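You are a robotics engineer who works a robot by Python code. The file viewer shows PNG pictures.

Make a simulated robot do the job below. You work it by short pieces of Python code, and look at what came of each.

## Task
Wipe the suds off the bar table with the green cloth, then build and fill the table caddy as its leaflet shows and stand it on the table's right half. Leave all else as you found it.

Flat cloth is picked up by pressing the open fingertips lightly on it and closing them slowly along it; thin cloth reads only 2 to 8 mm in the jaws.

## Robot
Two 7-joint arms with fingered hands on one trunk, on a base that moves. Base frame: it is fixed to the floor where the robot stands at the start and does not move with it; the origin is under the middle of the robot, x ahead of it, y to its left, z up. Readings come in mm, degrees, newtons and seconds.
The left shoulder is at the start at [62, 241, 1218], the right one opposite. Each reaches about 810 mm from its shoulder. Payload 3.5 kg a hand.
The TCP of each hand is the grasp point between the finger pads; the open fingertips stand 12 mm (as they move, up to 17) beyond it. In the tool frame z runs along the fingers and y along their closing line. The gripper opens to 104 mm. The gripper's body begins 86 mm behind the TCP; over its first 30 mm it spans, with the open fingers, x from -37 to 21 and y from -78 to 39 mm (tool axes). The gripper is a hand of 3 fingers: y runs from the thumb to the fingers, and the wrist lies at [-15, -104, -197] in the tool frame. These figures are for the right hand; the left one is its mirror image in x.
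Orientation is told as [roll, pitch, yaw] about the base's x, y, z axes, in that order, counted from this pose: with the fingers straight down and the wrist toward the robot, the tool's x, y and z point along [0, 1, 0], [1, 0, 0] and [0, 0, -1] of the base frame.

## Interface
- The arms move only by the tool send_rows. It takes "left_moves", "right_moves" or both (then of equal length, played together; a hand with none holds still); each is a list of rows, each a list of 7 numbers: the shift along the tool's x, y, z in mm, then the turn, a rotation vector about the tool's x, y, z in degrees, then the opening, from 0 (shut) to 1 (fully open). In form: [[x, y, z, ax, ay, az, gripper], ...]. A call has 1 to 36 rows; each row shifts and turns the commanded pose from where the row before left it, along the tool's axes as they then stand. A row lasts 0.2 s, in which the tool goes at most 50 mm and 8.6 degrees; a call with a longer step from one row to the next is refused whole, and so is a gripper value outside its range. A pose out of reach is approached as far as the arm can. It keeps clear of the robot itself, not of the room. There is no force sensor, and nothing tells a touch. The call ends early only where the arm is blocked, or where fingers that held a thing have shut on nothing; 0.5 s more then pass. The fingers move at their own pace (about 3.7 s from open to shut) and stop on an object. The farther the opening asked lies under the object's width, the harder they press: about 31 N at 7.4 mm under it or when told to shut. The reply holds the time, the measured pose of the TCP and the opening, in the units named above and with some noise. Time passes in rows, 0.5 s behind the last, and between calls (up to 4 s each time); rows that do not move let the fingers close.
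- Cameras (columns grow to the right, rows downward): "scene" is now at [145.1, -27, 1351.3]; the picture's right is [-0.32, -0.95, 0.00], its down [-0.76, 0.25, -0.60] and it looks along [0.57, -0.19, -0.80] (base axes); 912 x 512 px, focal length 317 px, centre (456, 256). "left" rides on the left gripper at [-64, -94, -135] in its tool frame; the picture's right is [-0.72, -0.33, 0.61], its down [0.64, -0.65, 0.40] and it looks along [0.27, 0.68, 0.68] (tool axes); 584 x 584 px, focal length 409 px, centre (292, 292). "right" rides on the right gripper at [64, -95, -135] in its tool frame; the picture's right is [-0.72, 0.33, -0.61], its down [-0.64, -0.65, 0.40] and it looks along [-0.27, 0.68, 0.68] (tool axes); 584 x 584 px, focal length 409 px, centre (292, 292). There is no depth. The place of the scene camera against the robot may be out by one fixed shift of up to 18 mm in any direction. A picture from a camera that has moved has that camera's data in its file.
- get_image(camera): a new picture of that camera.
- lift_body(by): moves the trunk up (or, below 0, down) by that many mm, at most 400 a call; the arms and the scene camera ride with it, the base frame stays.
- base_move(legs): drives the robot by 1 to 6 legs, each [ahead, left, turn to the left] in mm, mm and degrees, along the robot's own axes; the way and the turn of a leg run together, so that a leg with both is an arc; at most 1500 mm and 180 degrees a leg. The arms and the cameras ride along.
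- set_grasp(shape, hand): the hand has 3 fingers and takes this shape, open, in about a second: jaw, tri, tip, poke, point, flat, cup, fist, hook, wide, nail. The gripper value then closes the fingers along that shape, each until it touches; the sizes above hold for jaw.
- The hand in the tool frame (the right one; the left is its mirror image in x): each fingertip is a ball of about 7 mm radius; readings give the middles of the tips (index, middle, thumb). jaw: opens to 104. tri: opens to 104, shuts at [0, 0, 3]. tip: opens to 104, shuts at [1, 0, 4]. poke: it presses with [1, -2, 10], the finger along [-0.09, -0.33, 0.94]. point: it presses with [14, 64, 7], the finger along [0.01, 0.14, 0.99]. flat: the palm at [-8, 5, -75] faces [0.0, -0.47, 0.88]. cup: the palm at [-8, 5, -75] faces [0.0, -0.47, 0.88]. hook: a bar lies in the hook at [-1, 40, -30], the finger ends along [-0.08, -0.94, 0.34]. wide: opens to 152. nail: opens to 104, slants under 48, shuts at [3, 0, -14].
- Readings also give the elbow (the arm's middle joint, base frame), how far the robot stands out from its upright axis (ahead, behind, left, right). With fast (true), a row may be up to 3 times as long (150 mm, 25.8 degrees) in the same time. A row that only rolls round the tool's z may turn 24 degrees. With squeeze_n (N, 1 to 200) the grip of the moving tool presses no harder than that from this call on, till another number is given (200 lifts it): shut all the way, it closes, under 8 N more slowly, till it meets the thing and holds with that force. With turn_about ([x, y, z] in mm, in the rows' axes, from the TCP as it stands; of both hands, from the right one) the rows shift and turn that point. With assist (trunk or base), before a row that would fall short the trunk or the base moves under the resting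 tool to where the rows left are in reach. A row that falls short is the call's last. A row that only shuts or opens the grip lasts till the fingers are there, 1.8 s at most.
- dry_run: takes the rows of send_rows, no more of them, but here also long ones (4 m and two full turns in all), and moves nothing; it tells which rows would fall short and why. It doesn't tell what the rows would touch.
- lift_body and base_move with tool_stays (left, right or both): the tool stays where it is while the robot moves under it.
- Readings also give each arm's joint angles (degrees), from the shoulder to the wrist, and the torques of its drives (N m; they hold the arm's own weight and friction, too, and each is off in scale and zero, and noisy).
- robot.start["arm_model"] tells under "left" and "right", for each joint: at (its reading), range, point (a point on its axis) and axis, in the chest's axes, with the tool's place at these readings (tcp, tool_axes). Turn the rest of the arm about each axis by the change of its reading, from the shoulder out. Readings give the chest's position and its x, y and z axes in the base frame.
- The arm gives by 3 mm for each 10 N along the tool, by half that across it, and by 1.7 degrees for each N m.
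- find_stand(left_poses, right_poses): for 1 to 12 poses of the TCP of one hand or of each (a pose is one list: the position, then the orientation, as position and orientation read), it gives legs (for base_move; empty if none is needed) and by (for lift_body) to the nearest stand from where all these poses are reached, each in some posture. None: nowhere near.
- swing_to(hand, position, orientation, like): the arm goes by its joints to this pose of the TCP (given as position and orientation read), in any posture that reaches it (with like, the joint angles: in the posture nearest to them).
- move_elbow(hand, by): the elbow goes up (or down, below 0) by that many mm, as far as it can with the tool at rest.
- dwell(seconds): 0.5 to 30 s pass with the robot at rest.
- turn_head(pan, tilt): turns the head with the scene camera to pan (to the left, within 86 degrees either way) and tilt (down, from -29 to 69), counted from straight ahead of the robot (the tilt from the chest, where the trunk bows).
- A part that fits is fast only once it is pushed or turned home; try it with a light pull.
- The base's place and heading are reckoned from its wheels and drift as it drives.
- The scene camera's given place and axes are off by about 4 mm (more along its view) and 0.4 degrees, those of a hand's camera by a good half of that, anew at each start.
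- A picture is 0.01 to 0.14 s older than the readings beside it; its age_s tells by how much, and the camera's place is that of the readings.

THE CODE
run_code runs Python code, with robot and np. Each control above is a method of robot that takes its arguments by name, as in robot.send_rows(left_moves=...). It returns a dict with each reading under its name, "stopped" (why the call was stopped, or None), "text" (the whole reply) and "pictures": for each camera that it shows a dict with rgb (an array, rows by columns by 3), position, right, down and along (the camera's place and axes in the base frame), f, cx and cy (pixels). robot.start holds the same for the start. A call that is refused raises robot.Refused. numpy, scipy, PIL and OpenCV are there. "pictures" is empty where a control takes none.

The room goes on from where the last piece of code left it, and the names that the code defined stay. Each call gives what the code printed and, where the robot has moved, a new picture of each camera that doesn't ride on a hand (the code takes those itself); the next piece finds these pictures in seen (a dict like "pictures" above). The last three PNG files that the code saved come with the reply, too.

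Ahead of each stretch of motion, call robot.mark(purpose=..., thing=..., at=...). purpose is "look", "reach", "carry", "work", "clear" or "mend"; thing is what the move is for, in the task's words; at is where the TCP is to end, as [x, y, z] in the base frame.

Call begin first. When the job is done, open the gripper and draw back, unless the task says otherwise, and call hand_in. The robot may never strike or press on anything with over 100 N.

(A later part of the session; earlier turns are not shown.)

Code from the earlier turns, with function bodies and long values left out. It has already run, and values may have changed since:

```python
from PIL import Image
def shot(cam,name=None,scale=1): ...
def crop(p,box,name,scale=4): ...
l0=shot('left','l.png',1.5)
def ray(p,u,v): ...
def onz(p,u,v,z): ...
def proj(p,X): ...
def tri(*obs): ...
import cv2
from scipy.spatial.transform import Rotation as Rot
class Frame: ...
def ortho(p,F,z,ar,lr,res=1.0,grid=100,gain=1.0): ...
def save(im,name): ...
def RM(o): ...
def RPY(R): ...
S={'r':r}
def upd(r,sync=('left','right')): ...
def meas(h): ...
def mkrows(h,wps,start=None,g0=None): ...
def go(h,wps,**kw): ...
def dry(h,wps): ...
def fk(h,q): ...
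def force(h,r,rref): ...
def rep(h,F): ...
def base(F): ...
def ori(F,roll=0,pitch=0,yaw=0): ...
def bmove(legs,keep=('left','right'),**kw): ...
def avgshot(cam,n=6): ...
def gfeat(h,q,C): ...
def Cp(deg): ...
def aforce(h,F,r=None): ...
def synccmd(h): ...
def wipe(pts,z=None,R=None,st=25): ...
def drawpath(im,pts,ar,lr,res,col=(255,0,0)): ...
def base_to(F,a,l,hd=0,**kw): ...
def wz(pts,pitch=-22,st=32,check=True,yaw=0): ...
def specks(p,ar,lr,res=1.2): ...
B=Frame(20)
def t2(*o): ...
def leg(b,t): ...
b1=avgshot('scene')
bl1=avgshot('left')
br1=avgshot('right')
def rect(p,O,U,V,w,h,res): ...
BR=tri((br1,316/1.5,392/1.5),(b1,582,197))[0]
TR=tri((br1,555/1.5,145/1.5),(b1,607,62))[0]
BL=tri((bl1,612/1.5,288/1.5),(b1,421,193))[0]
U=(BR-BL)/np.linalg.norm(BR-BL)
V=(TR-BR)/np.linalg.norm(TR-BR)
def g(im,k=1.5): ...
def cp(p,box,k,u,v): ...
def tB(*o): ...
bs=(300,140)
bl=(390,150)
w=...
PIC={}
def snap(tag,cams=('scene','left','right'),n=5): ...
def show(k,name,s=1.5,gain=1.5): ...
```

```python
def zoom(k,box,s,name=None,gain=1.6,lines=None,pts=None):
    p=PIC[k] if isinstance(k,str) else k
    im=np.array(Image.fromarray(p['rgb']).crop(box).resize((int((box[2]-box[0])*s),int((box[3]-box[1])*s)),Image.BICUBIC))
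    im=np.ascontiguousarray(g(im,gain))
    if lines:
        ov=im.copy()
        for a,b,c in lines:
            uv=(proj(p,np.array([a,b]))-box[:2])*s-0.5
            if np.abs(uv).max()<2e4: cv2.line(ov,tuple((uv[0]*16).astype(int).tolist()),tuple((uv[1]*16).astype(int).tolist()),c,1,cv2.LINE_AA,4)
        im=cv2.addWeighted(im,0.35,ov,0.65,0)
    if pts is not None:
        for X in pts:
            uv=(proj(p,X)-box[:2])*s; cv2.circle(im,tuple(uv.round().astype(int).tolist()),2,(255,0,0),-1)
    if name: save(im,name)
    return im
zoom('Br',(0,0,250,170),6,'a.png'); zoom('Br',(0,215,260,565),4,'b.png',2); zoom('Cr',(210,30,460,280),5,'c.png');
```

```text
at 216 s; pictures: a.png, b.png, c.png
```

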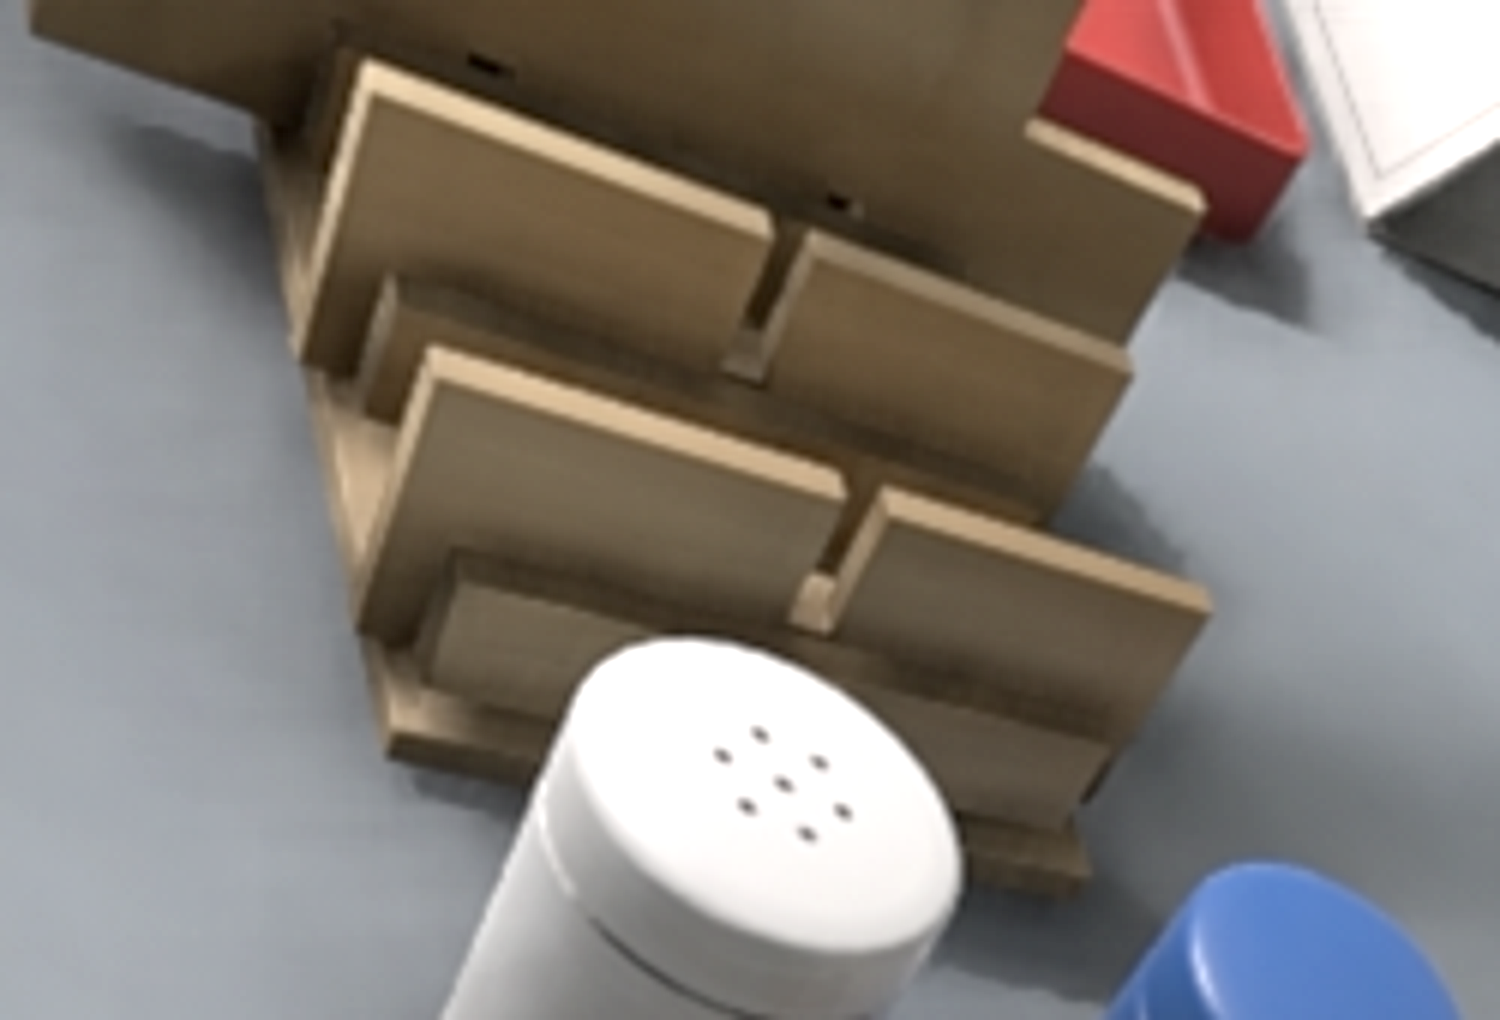

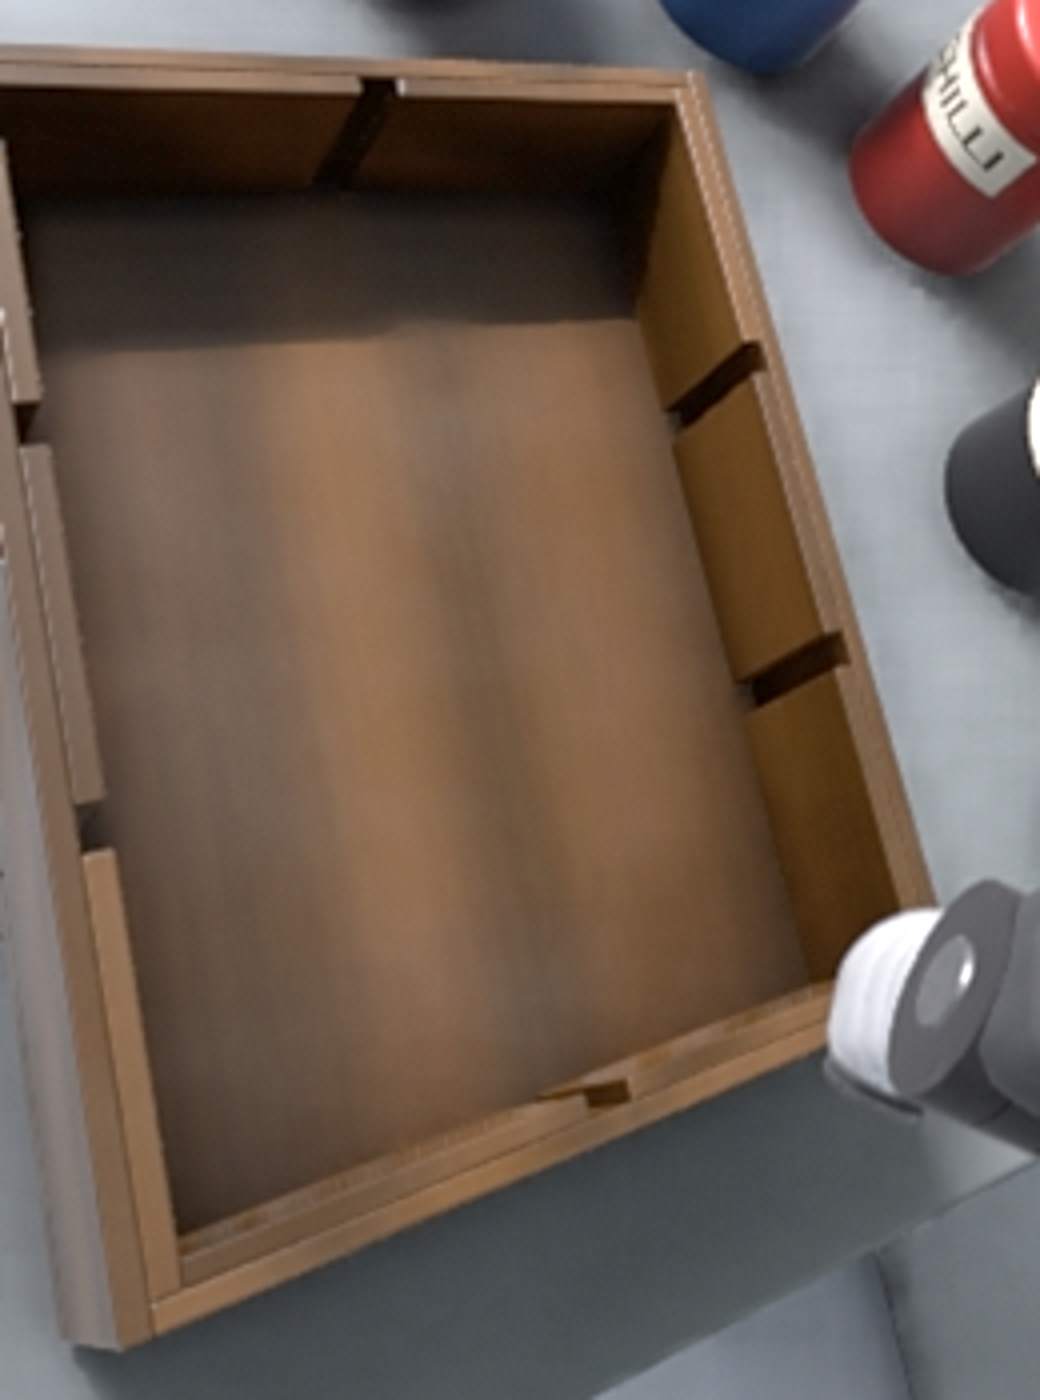

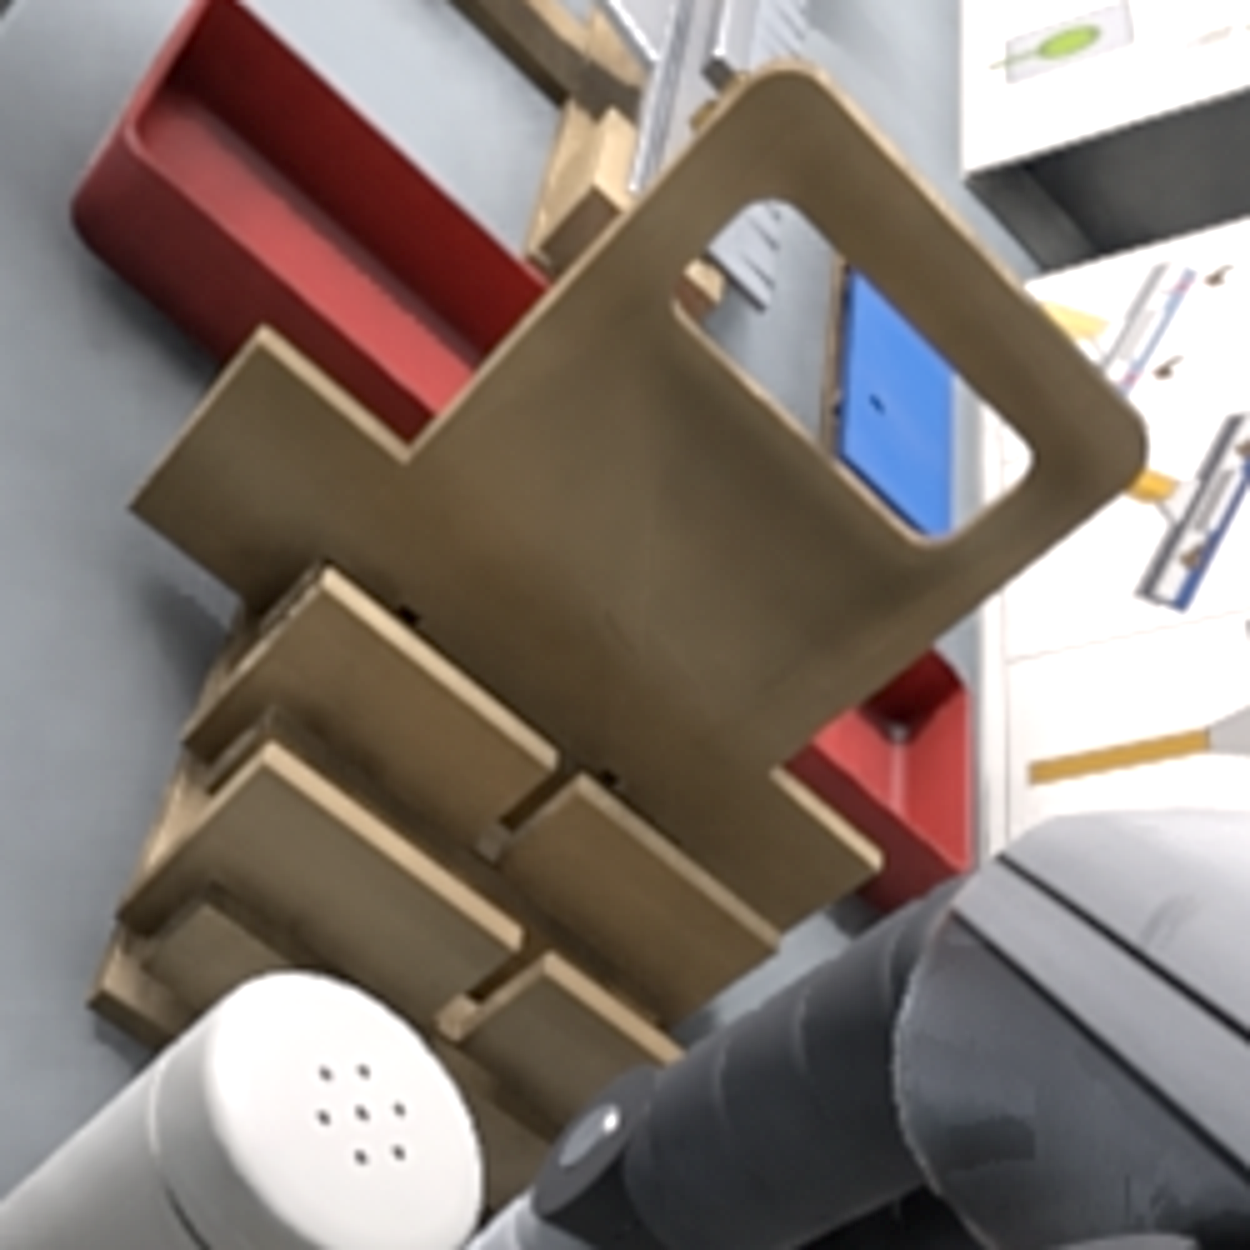

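```python
zoom('Cr',(0,270,290,584),4,'a.png',2); zoom('Dr',(80,180,340,584),3.5,'b.png'); zoom('As',(355,205,645,360),5.5,'c.png');
```

```text
at 216 s; pictures: a.png, b.png, c.png
```

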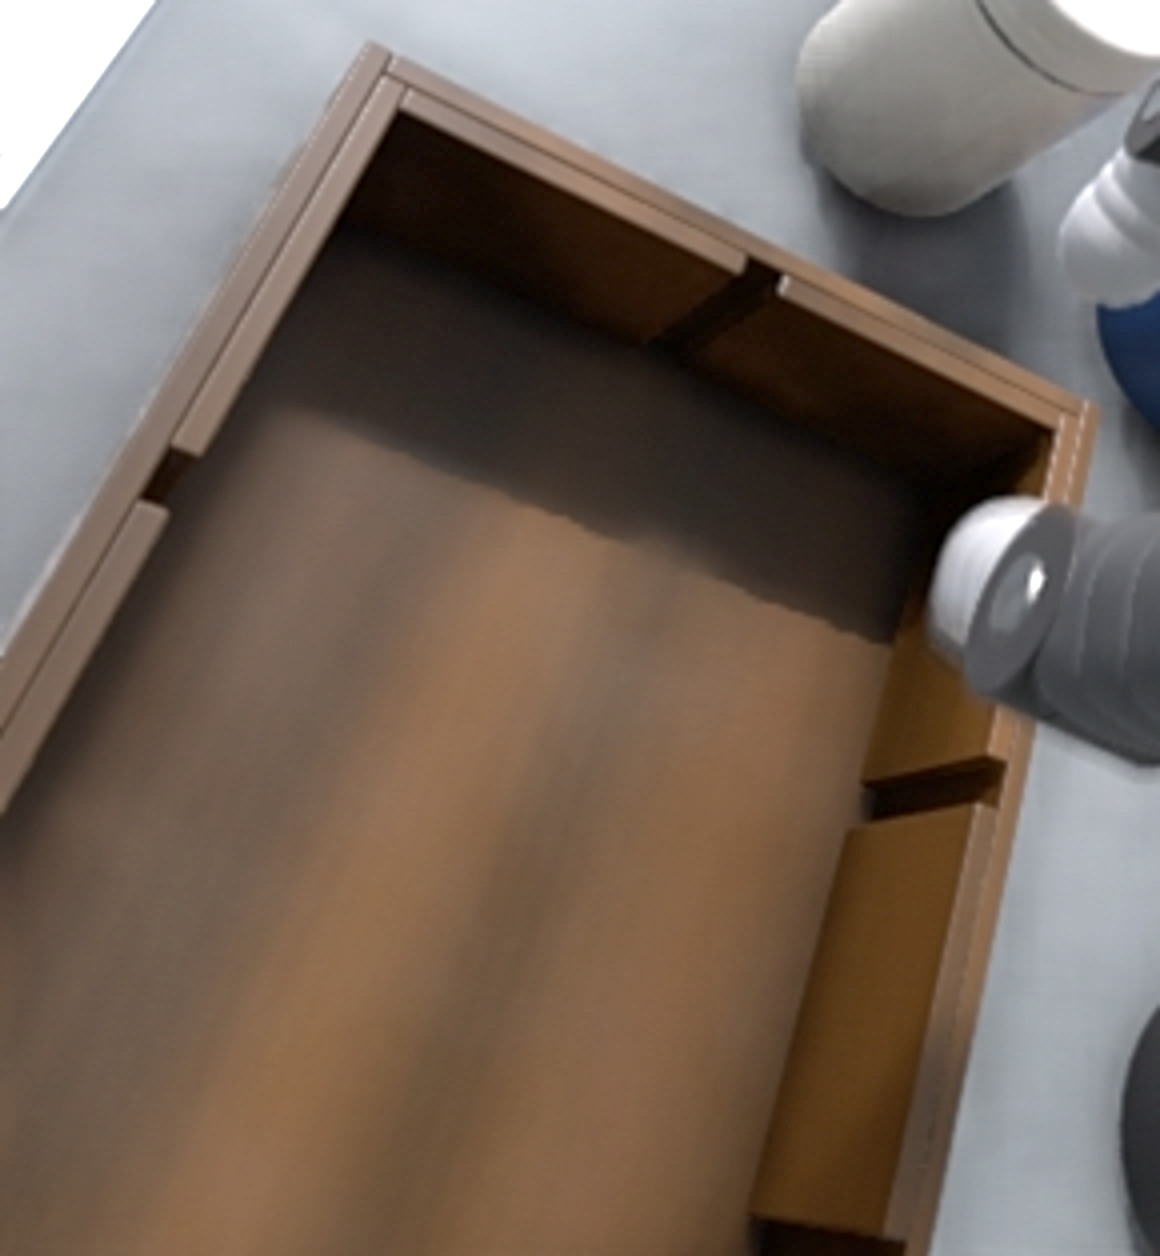

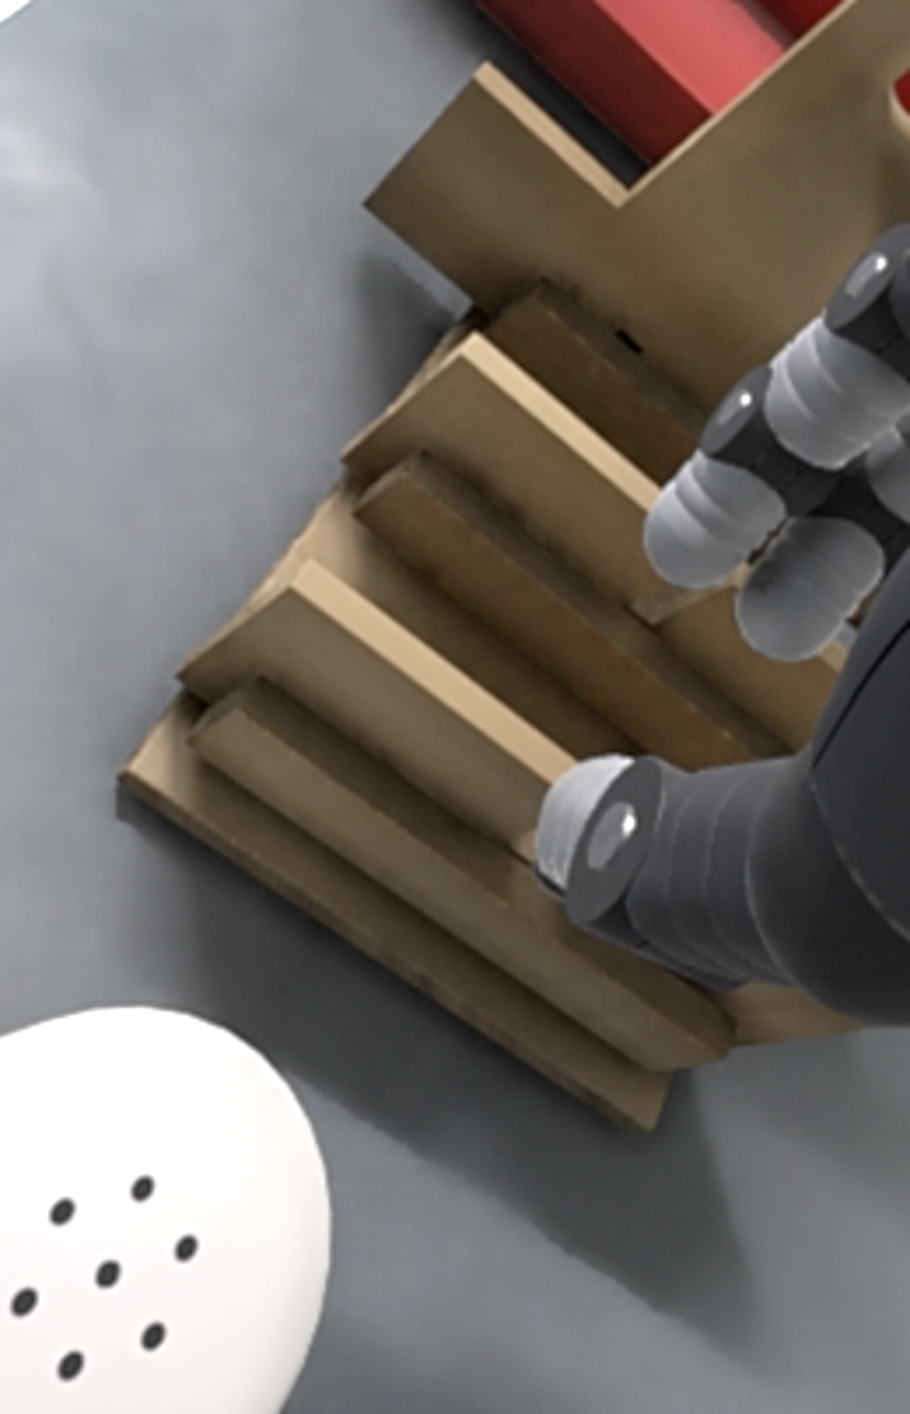

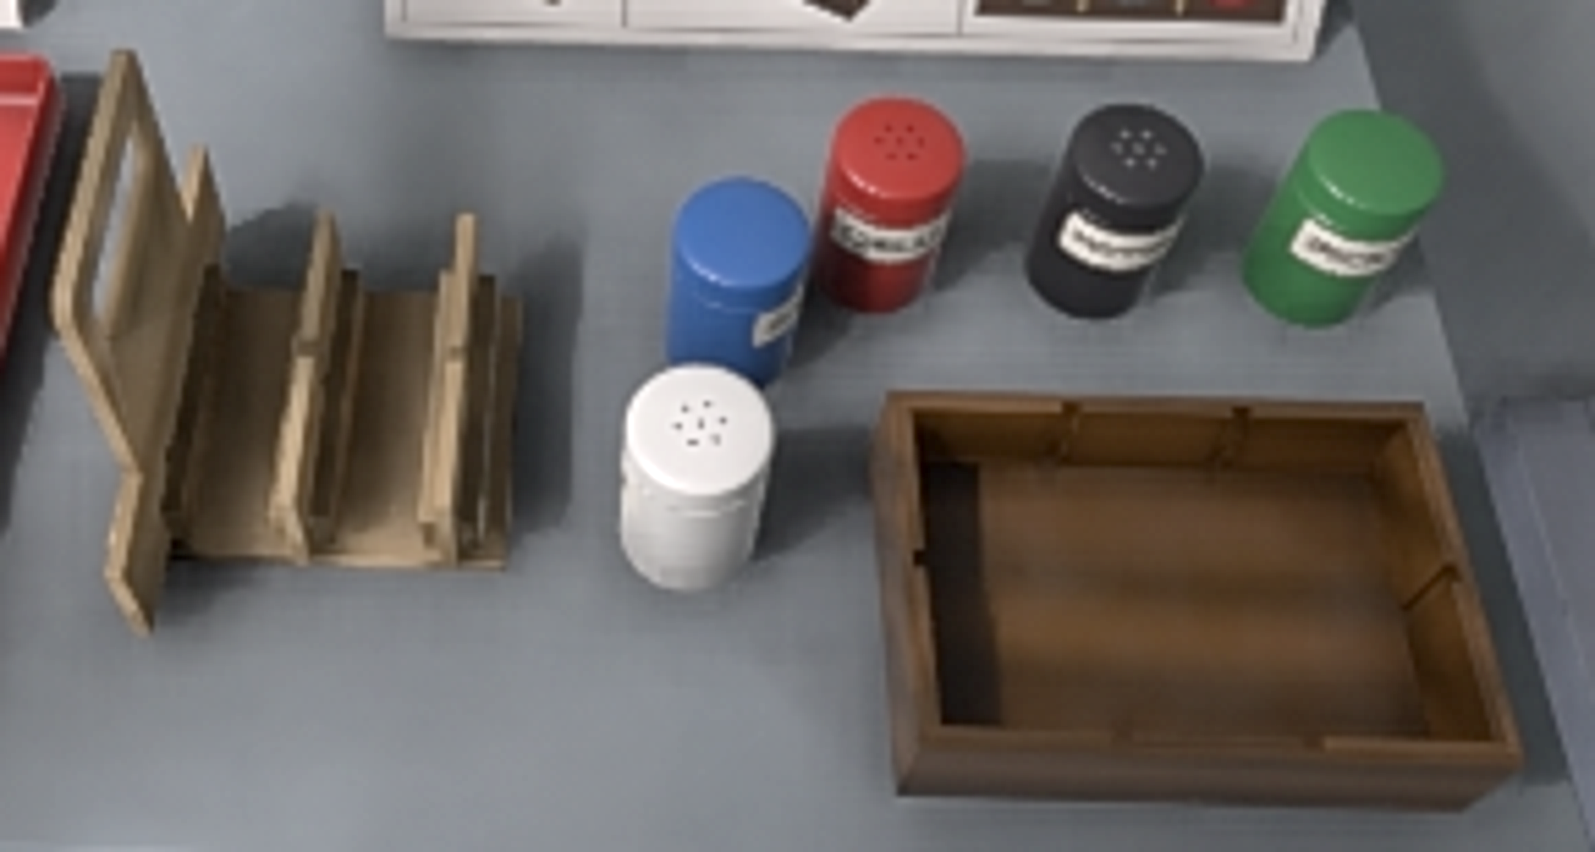

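```python
from scipy.optimize import least_squares
np.set_printoptions(precision=2,suppress=True,linewidth=160)
DIM=dict(W=66,L=97,t=8,gd=4,gw=3.5,gy=31,H=50,Hi=45,DL=61.5,DH=45,DT=3,SW=3.5,SD=23,HL=92.5,HS=45,HW=55)
OBS=[]
def ob(k,org,s,obj,items,sig=0.45):
    for e,u,v in items: OBS.append((k,obj,e,org[0]+u/s,org[1]+v/s,sig))
a=('Br',(0,0),6)
ob(*a,'D1',[('-DL,-DT,0',438,380),('-DL,DT,0',429,346),('DL,-DT,0',1212,614),('DL,DT,0',1206,586),('-SW,-DT,0',846,499),('SW,-DT,0',889,517),('SW,DT,0',882,486),('-DL,-DT,-DH',362,630),('SW,-DT,-SD',829,633)])
ob(*a,'D2',[('-DL,-DT,0',372,93),('-DL,DT,0',366,60),('DL,-DT,0',1131,379),('-SW,-DT,0',773,238),('SW,-DT,0',812,258),('-DL,-DT,-DH',300,358),('SW,-DT,-SD',762,382)])
ob(*a,'HP',[('-HL,-DT,0',33,32),('HL,-DT,HS',1205,215),('HW,-DT,HS',1025,133)])
ob(*a,'white',[('',784,784)],0.2); ob(*a,'rk1',[('',390,733)],0.7); ob(*a,'rk2',[('',1090,875)],0.7)
ob('Br',(0,215),4,'BOX',[('W,L,0',702,71),('W-t,L-t,0',674,103),('-gw,L-t,0',361,94),('gw,L-t,0',399,96),('-gw,L-t+gd,0',360,77),('gw,L-t+gd,0',397,79),
('W-t,gy+gw,0',741,343),('W-t+gd,gy+gw,0',760,340),('W-t+gd,gy-gw,0',768,368),('W-t,gy-gw,0',751,375),
('W-t,-gy+gw,0',821,634),('W-t+gd,-gy+gw,0',841,630),('W-t+gd,-gy-gw,0',851,663),('W-t,-gy-gw,0',833,670),
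('-W+t,gy+gw,0',41,402),('-W+t-gd,gy+gw,0',13,404),('-W+t,gy-gw,0',49,445),('-W+t-gd,gy-gw,0',21,446),
('-W+t,-gy+gw,0',105,798),('-W+t-gd,-gy+gw,0',76,805),('-W+t,-gy-gw,0',113,848),('-W+t-gd,-gy-gw,0',83,854),
('-W,-L,0',121,1350),('-W+t,-L+t,0',183,1288),('-gw,-L+t-gd,0',589,1110),('gw,-L+t-gd,0',632,1100),('gw,-L+t,0',627,1079),('-W,-L,-H',63,1338),('W-t,-gy+gw,-Hi',735,682)])
a=('Cr',(210,30),5)
ob(*a,'D1',[('-DL,-DT,0',264,762),('-DL,DT,0',274,740),('-SW,-DT,0',515,951),('SW,-DT,0',541,971),('SW,DT,0',549,952),('-DL,-DT,-DH',117,915)])
ob(*a,'D2',[('-DL,-DT,0',321,584),('-DL,DT,0',330,567),('-SW,-DT,0',551,770),('SW,-DT,0',575,791),('DL,-DT,0',774,951),('-DL,-DT,-DH',183,744)])
ob(*a,'HP',[('-HL,-DT,0',131,509),('-HL,-DT,HS',260,340),('-HL,DT,HS',264,324),('-HW,-DT,HS',407,463),('HW,-DT,HS',768,773),('HL,-DT,HS',878,871)])
ob(*a,'white',[('',362,1113)],0.2); ob(*a,'rk1',[('',88,1003)],0.7)
ob('Cr',(0,270),4,'BOX',[('-W,L,0',371,40),('-W+t,L-t,0',400,111),('W,L,0',1100,409),('W-t,L-t,0',1055,432),('-gw,L-t,0',739,276),('gw,L-t,0',778,294),('-gw,L-t+gd,0',748,256),('gw,L-t+gd,0',784,274),
('-W+t,gy+gw,0',199,458),('-W+t-gd,gy+gw,0',171,447),('-W+t,gy-gw,0',170,510),('-W+t-gd,gy-gw,0',141,499),
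('W-t,gy+gw,0',986,756),('W-t+gd,gy+gw,0',1007,762),('W-t+gd,gy-gw,0',997,809),('W-t,gy-gw,0',975,803),('W-t,gy+gw,-Hi',862,784),('W-t,gy-gw,-Hi',848,828),('W-t,-gy+gw,0',884,1236),('W-t,-gy+gw,-Hi',752,1215)])
a=('Dr',(80,180),3.5)
ob(*a,'D1',[('-DL,-DT,0',291,586),('-DL,DT,0',309,560),('-DL,-DT,-DH',177,676)])
ob(*a,'D2',[('-DL,-DT,0',461,351),('-DL,DT,0',476,332),('-DL,-DT,-DH',342,461)])
ob(*a,'HP',[('-HL,-DT,0',364,205),('-HL,-DT,HS',474,76),('-HL,DT,HS',487,61),('-HW,-DT,HS',620,207)])
ob(*a,'white',[('',107,1274)],0.25); ob(*a,'rk1',[('',118,778)],0.7); ob(*a,'rk2',[('',652,1130)],0.7)
a=('As',(355,205),5.5)
ob(*a,'BOX',[('W,L,0',888,392),('W,-L,0',1423,402),('-W,-L,0',1523,760),('-W,L,0',920,742),('-W,L,-H',897,795),('-W,-L,-H',1464,810)])
ob(*a,'white',[('',701,424)],0.25);ob(*a,'black',[('',1139,149)],0.25);ob(*a,'red',[('',900,141)],0.25)
ob(*a,'D1',[('DL,0,0',466,214)]);ob(*a,'D2',[('DL,0,0',324,212)]);ob(*a,'HP',[('-HL,-DT,0',150,633)]); ob(*a,'lf1',[('',387,40)]); ob(*a,'lf2',[('',1312,58)])
k=818/584
for kk,o,u,v in (('Ar','black',104.5,367.5),('Cr','black',550.5,777.5),('Br','red',389,314),('Br','lf1',365,179),('Dr','lf1',577,709),('Ar','lf2',276,416)): ob(kk,(0,0),k,o,[('',u,v)],0.7)
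ob('Ar',(0,0),k,'BOX',[('W,-L,0',122,578)],0.7)
POSE={'BOX':[495,-305,850,0,0,-2],'D1':[570,-52,855,0,0,-2],'D2':[572,3,855,0,0,-2],'HP':[574,58,810,0,0,-2],
 'white':[530,-135,885],'black':[645,-310,885],'red':[650,-220,885],'rk1':[510,-68,805],'rk2':[630,-72,805],'lf1':[780,-12,800],'lf2':[765,-430,800]}
CAL={'right':np.zeros(6),'scene':np.zeros(6),'left':np.zeros(6)}; PN={}
def camB(k,cal=None,pn=None):
    p=PIC[k]; Rc=B.R.T@np.stack([p['right'],p['down'],p['along']],1); o=B.l(p['position'])
    c=CAL[p['cam']] if cal is None else cal; n=PN.get(k,np.zeros(6)) if pn is None else pn
    d=c+n
    return o+Rc@d[:3],Rc@Rot.from_rotvec(np.radians(d[3:])).as_matrix()
def cpic(k):
    o,Rc=camB(k); p=dict(PIC[k]); p.update(position=o,right=Rc[:,0],down=Rc[:,1],along=Rc[:,2]); return p   # in B frame
_c={}
def ev(e,D):
    if e not in _c: _c[e]=compile(e,'','eval')
    return np.array(eval(_c[e],{},D),float)
def PR(ps): return Rot.from_euler('xyz',ps[3:],degrees=True).as_matrix()
def BA(obs=None,free_dims=True,free_cal=True,objs=None,pics=None,priors=(),verbose=True,pnsig=(0.4,0.08)):
    obs=obs or OBS
    objs=objs or sorted({o[1] for o in obs}); allp=sorted({o[0] for o in obs}); pics=allp if pics is None else pics
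    bl=[('P',o,np.array(POSE[o],float)) for o in objs]+[('N',k,PN.get(k,np.zeros(6))) for k in pics]
    if free_cal: bl+=[('C',c,CAL[c]) for c in CAL]
    if free_dims: bl+=[('D',d,np.array([DIM[d]],float)) for d in (DIM if free_dims is True else free_dims)]
    x0=np.concatenate([b[2] for b in bl]); idx=np.cumsum([0]+[len(b[2]) for b in bl])
    def unpack(x):
        V={'P':dict(POSE),'N':dict(PN),'C':dict(CAL),'D':dict(DIM)}
        for b,i,j in zip(bl,idx,idx[1:]): V[b[0]][b[1]]=x[i] if b[0]=='D' else x[i:j]
        return V
    def res(x):
        V=unpack(x); cams={k:camB(k,V['C'][PIC[k]['cam']],V['N'].get(k,np.zeros(6))) for k in allp}
        Rs={o:PR(ps) for o,ps in V['P'].items() if len(ps)==6}; out=[]
        for k,o,e,u,v,sg in obs:
            ps=np.array(V['P'][o]); X=ps[:3]+(Rs[o]@ev(e,V['D']) if e else 0)
            c=cams[k][1].T@(X-cams[k][0]); p=PIC[k]
            out+=[(p['cx']+p['f']*c[0]/c[2]-u)/sg,(p['cy']+p['f']*c[1]/c[2]-v)/sg]
        for k in pics: out+=list(V['N'][k]/np.repeat(pnsig,3))
        if free_cal:
            for c in CAL: out+=list(V['C'][c]/([12,12,12,.4,.4,.4] if c=='scene' else [2,2,3,.25,.25,.25]))
        for o in objs:
            if o.startswith('BOX'): out+=[V['P'][o][3]/0.1,V['P'][o][4]/0.1]
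        for b in bl:
            if b[0]=='D': out.append((V['D'][b[1]]-b[2][0])/20)
        for o,m,sg in priors: out+=list((np.array(V['P'][o])-m)/sg)
        return np.array(out)
    s=least_squares(res,x0,loss='soft_l1',f_scale=2); V=unpack(s.x)
    POSE.update(V['P']);PN.update(V['N']);CAL.update(V['C']);DIM.update(V['D'])
    sd=np.sqrt(np.diag(np.linalg.pinv(s.jac.T@s.jac)))
    e=s.fun[:2*len(obs)].reshape(-1,2)*np.array([o[5] for o in obs])[:,None]
    if verbose:
        print('rms px',np.sqrt((e**2).mean()))
        for b,i,j in zip(bl,idx,idx[1:]):
            if b[0]!='D': print(b[0],b[1],s.x[i:j],'+-',sd[i:j])
        if free_dims: print({k:round(float(v),2) for k,v in DIM.items()})
        for o,ee in zip(obs,e):
            if np.linalg.norm(ee)>1.3: print('  out',o[:3],ee)
BA()
```

```text
rms px 0.585019551515202
P BOX [ 492.8  -311.87  850.43   -0.06   -0.01   -1.64] +- [0.9  0.85 2.64 0.09 0.09 0.16]
P D1 [573.54 -56.21 860.69   0.16  -0.62  -2.56] +- [1.26 1.33 2.65 0.57 0.27 0.35]
P D2 [575.86  -0.06 859.73  -0.84  -0.42  -2.89] +- [1.37 1.57 2.7  0.79 0.3  0.42]
P HP [578.52  53.32 810.01  -1.22  -0.61  -3.22] +- [1.55 2.01 2.88 1.63 0.33 0.57]
P black [ 648.2  -315.17  886.14] +- [1.59 1.15 2.79]
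P lf1 [779.07 -14.59 804.92] +- [2.97 2.11 3.36]
P lf2 [ 759.14 -434.2   812.28] +- [3.81 2.08 5.15]
P red [ 652.49 -224.89  886.11] +- [1.68 1.24 2.83]
P rk1 [513.24 -74.06 804.78] +- [1.16 1.38 3.14]
P rk2 [632.75 -78.18 809.12] +- [1.86 1.57 3.24]
P white [ 529.77 -143.17  885.3 ] +- [1.01 0.97 2.52]
N Ar [-0.17  0.13 -0.12 -0.04 -0.07 -0.02] +- [0.4  0.4  0.4  0.08 0.08 0.08]
N As [ 0.01  0.01 -0.01  0.   -0.01  0.01] +- [0.4  0.4  0.4  0.08 0.08 0.08]
N Br [ 0.56 -0.13  0.27  0.12  0.02 -0.12] +- [0.41 0.35 0.37 0.06 0.06 0.07]
N Cr [-0.41  0.01 -0.27 -0.02  0.03  0.04] +- [0.38 0.34 0.33 0.06 0.06 0.07]
N Dr [ 0.09 -0.01  0.14 -0.04  0.02  0.07] +- [0.37 0.37 0.39 0.07 0.07 0.08]
C right [ 0.54  0.05  1.08 -0.01  0.08 -0.06] +- [1.53 1.19 1.79 0.13 0.13 0.13]
C scene [ 5.26  9.   -6.    0.09 -0.16  0.23] +- [2.73 2.98 2.67 0.23 0.25 0.18]
C left [ 0.  0.  0. -0. -0.  0.] +- [2.   2.   3.   0.25 0.25 0.25]
{'W': 67.8, 'L': 97.92, 't': 7.68, 'gd': 3.65, 'gw': 3.5, 'gy': 30.99, 'H': 47.8, 'Hi': 39.53, 'DL': 62.86, 'DH': 50.29, 'DT': 2.92, 'SW': 3.55, 'SD': 26.61, 'HL': 93.12, 'HS': 50.67, 'HW': 54.51}
  out ('Br', 'rk1', '') [-0.07  2.13]
  out ('Br', 'BOX', '-W+t,-L+t,0') [-1.   -7.24]
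  out ('Br', 'BOX', '-gw,-L+t-gd,0') [0.14 1.89]
  out ('Cr', 'rk1', '') [ 0.99 -0.93]
at 216 s; pictures: none, as the robot has not moved
```

```python
OBS=[o for o in OBS if not (o[1]=='rk1' or (o[0]=='Br' and o[2] in('-W+t,-L+t,0','-gw,-L+t-gd,0')))]
BA(verbose=False); print({k:np.round(v,2) for k,v in POSE.items()},DIM)
def P_(o,loc): return np.array(POSE[o][:3])+PR(POSE[o])@np.array(loc,float)
gp=P_('D1',[-21,0,-10]); Rg=ori(B,yaw=90+POSE['D1'][5])
robot.mark(purpose="reach",thing="first divider",at=B.w(gp).tolist())
go('right',[(B.w(gp+[0,0,35]),Rg,0.24,20),(B.w(gp),Rg,0.22,12)]); rep('right',B)
snap('E',('right','scene'))
go('right',[(None,None,0.0,10,1),(None,None,0,10,3)],squeeze_n=15); rep('right',B); print(aforce('right',B))
snap('F',('right','scene'))
save(g(np.hstack([cv2.resize(PIC[k]['rgb'],None,fx=1.4,fy=1.4) for k in ('Er','Fr')])),'a.png')
```

```text
{'BOX': array([ 492.77, -311.8 ,  850.27,   -0.06,   -0.03,   -1.67]), 'D1': array([573.59, -56.08, 860.43,   0.15,  -0.58,  -2.56]), 'D2': array([575.91,   0.07, 859.47,  -0.85,  -0.38,  -2.9 ]), 'HP': array([578.58,  53.5 , 809.73,  -1.32,  -0.56,  -3.18]), 'white': array([ 529.84, -143.06,  885.08]), 'black': array([ 648.23, -315.11,  885.9 ]), 'red': array([ 652.55, -224.82,  885.83]), 'rk1': array([513.24, -74.06, 804.78]), 'rk2': array([632.76, -78.1 , 808.89]), 'lf1': array([779.08, -14.52, 804.61]), 'lf2': array([ 758.99, -434.1 ,  812.15])} {'W': np.float64(67.78390552135336), 'L': np.float64(97.90970482842383), 't': np.float64(7.713654803782276), 'gd': np.float64(3.710662872601803), 'gw': np.float64(3.5034780239952856), 'gy': np.float64(30.986238528650432), 'H': np.float64(47.7237876569367), 'Hi': np.float64(39.50194889833826), 'DL': np.float64(62.874780128206275), 'DH': np.float64(50.29841286325932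), 'DT': np.float64(2.9247912576361945), 'SW': np.float64(3.5437185094124697), 'SD': np.float64(26.58659802779553), 'HL': np.float64(93.19063581421455), 'HS': np.float64(50.59143837853557), 'HW': np.float64(54.548433370397646)}
right pos [552.82 -54.14 850.2 ] cmd [552.72 -55.12 850.22] rpy [-0.2  0.2 87.6] gap 24.4 q [41.4, 8.8, -52.9, 76.7, 58.6, -66.8, -44.3] tq [10.26, -2.49, 3.34, 3.45, 0.42, 0.5, -0.05] tips [[5.4, 17.8, 4.7], [-11.1, 19.1, 4.2], [0.0, -19.7, 2.9]]
right pos [552.71 -53.57 850.5 ] cmd [552.72 -55.12 850.22] rpy [-0.2  0.1 87.6] gap 1.1 q [41.4, 8.8, -52.9, 76.8, 58.6, -66.7, -44.3] tq [10.73, -1.16, 3.75, 3.0, 0.27, 0.1, -0.05] tips [[4.9, 5.2, 4.4], [-10.2, 6.2, 4.0], [-0.3, -10.2, 1.9]]
[-0.04  0.23  2.25]
at 220 s; pictures: scene, a.png
```

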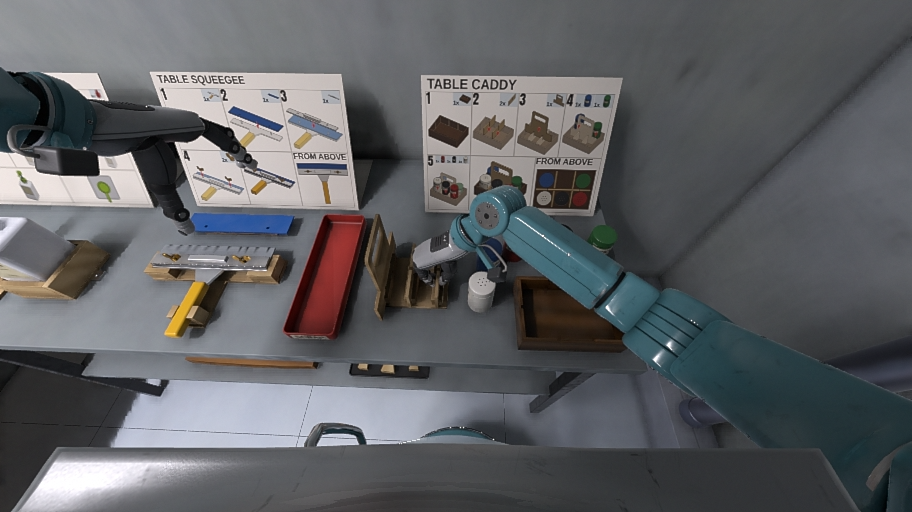

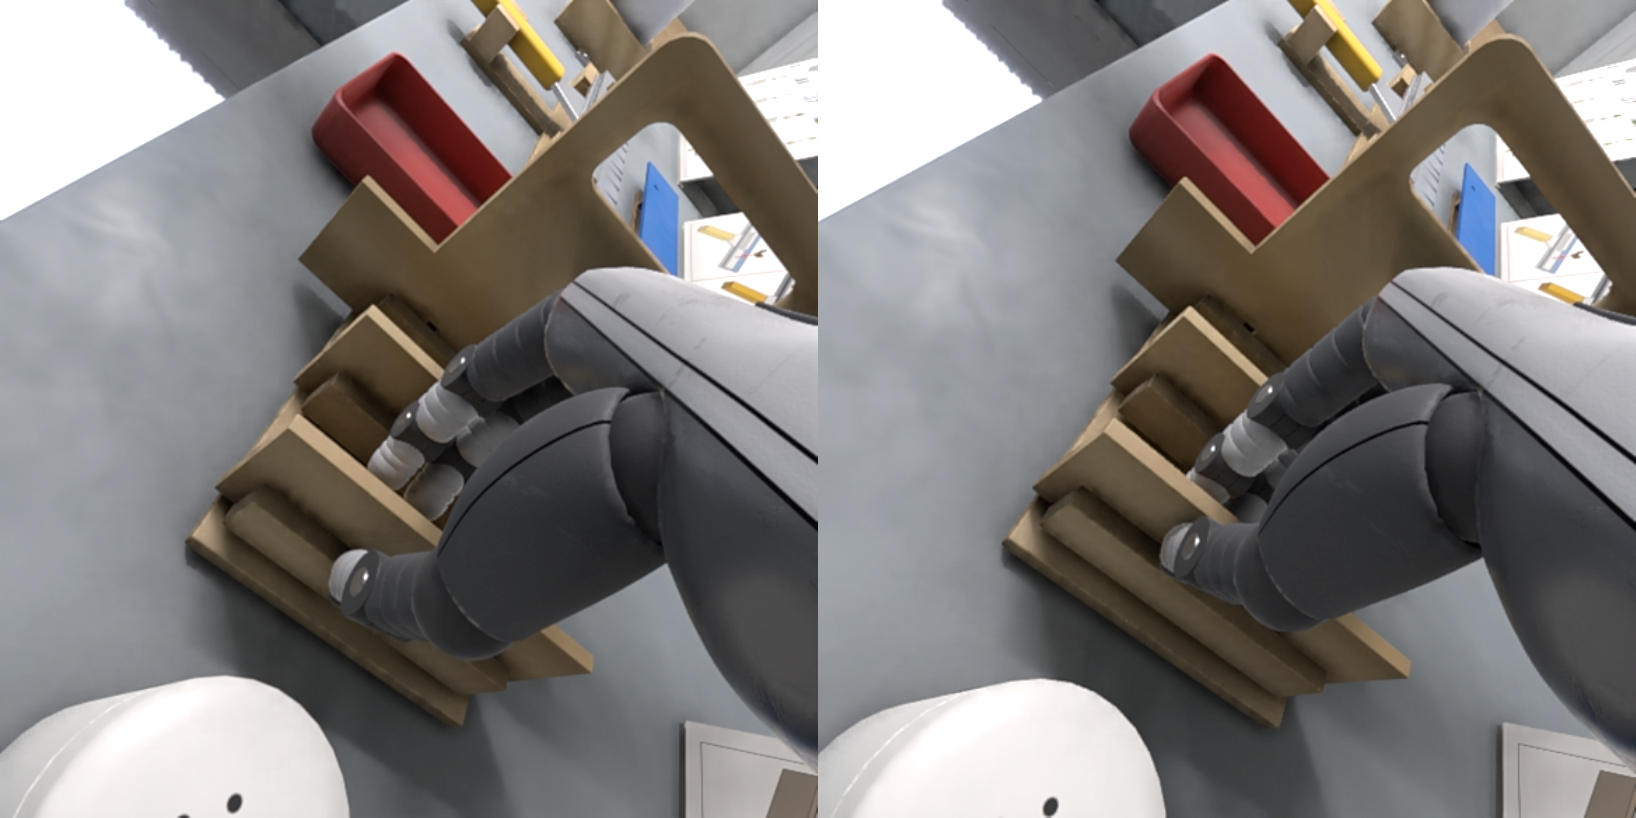

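```python
tp=P_('BOX',[-21,DIM['gy'],40+14]); Rb=ori(B,yaw=90+POSE['BOX'][5])
robot.mark(purpose="carry",thing="first divider",at=B.w(P_('BOX',[-21,DIM['gy'],0])).tolist())
go('right',[(B.w(gp+[0,0,30]),None,0,8),(B.w(gp+[-3,-5,95]),None,0,22)]); rep('right',B)
snap('G',('right','scene'))
if S['r']['right_fingertips'][0][1]-S['r']['right_fingertips'][2][1]>14 and not S['r']['stopped']:
    go('right',[(B.w([490,-215,945]),Rb,0,30),(B.w(tp+[0,0,15]),None,0,22),(B.w(tp),None,0,8)]); rep('right',B)
    snap('H',('right','scene'))
    zoom('Hr',(60,230,480,560),3.5,'b.png',1.7)
zoom('Er',(120,110,440,530),3.5,'a.png');
```

```text
right pos [549.71 -60.35 946.  ] cmd [549.72 -60.12 945.22] rpy [-0.3  0.1 87.5] gap 1.0 q [47.0, 11.5, -50.0, 90.7, 60.7, -78.3, -33.1] tq [11.24, -1.92, 4.18, 2.78, 0.49, 0.48, -0.04] tips [[4.9, 5.2, 4.4], [-9.7, 5.0, 3.7], [-0.3, -10.2, 1.9]]
right pos [ 473.36 -279.77  904.5 ] cmd [ 472.66 -280.15  904.23] rpy [ 0.2 -0.1 88.4] gap 0.1 q [22.4, 47.8, -33.2, 112.6, 78.5, -73.4, -51.6] tq [7.5, 3.94, 4.46, 2.29, 0.46, 0.27, -0.05] tips [[5.8, 3.6, 3.5], [-11.9, 2.0, 2.3], [0.5, -7.7, 1.9]]
at 225 s; pictures: scene, b.png, a.png
```

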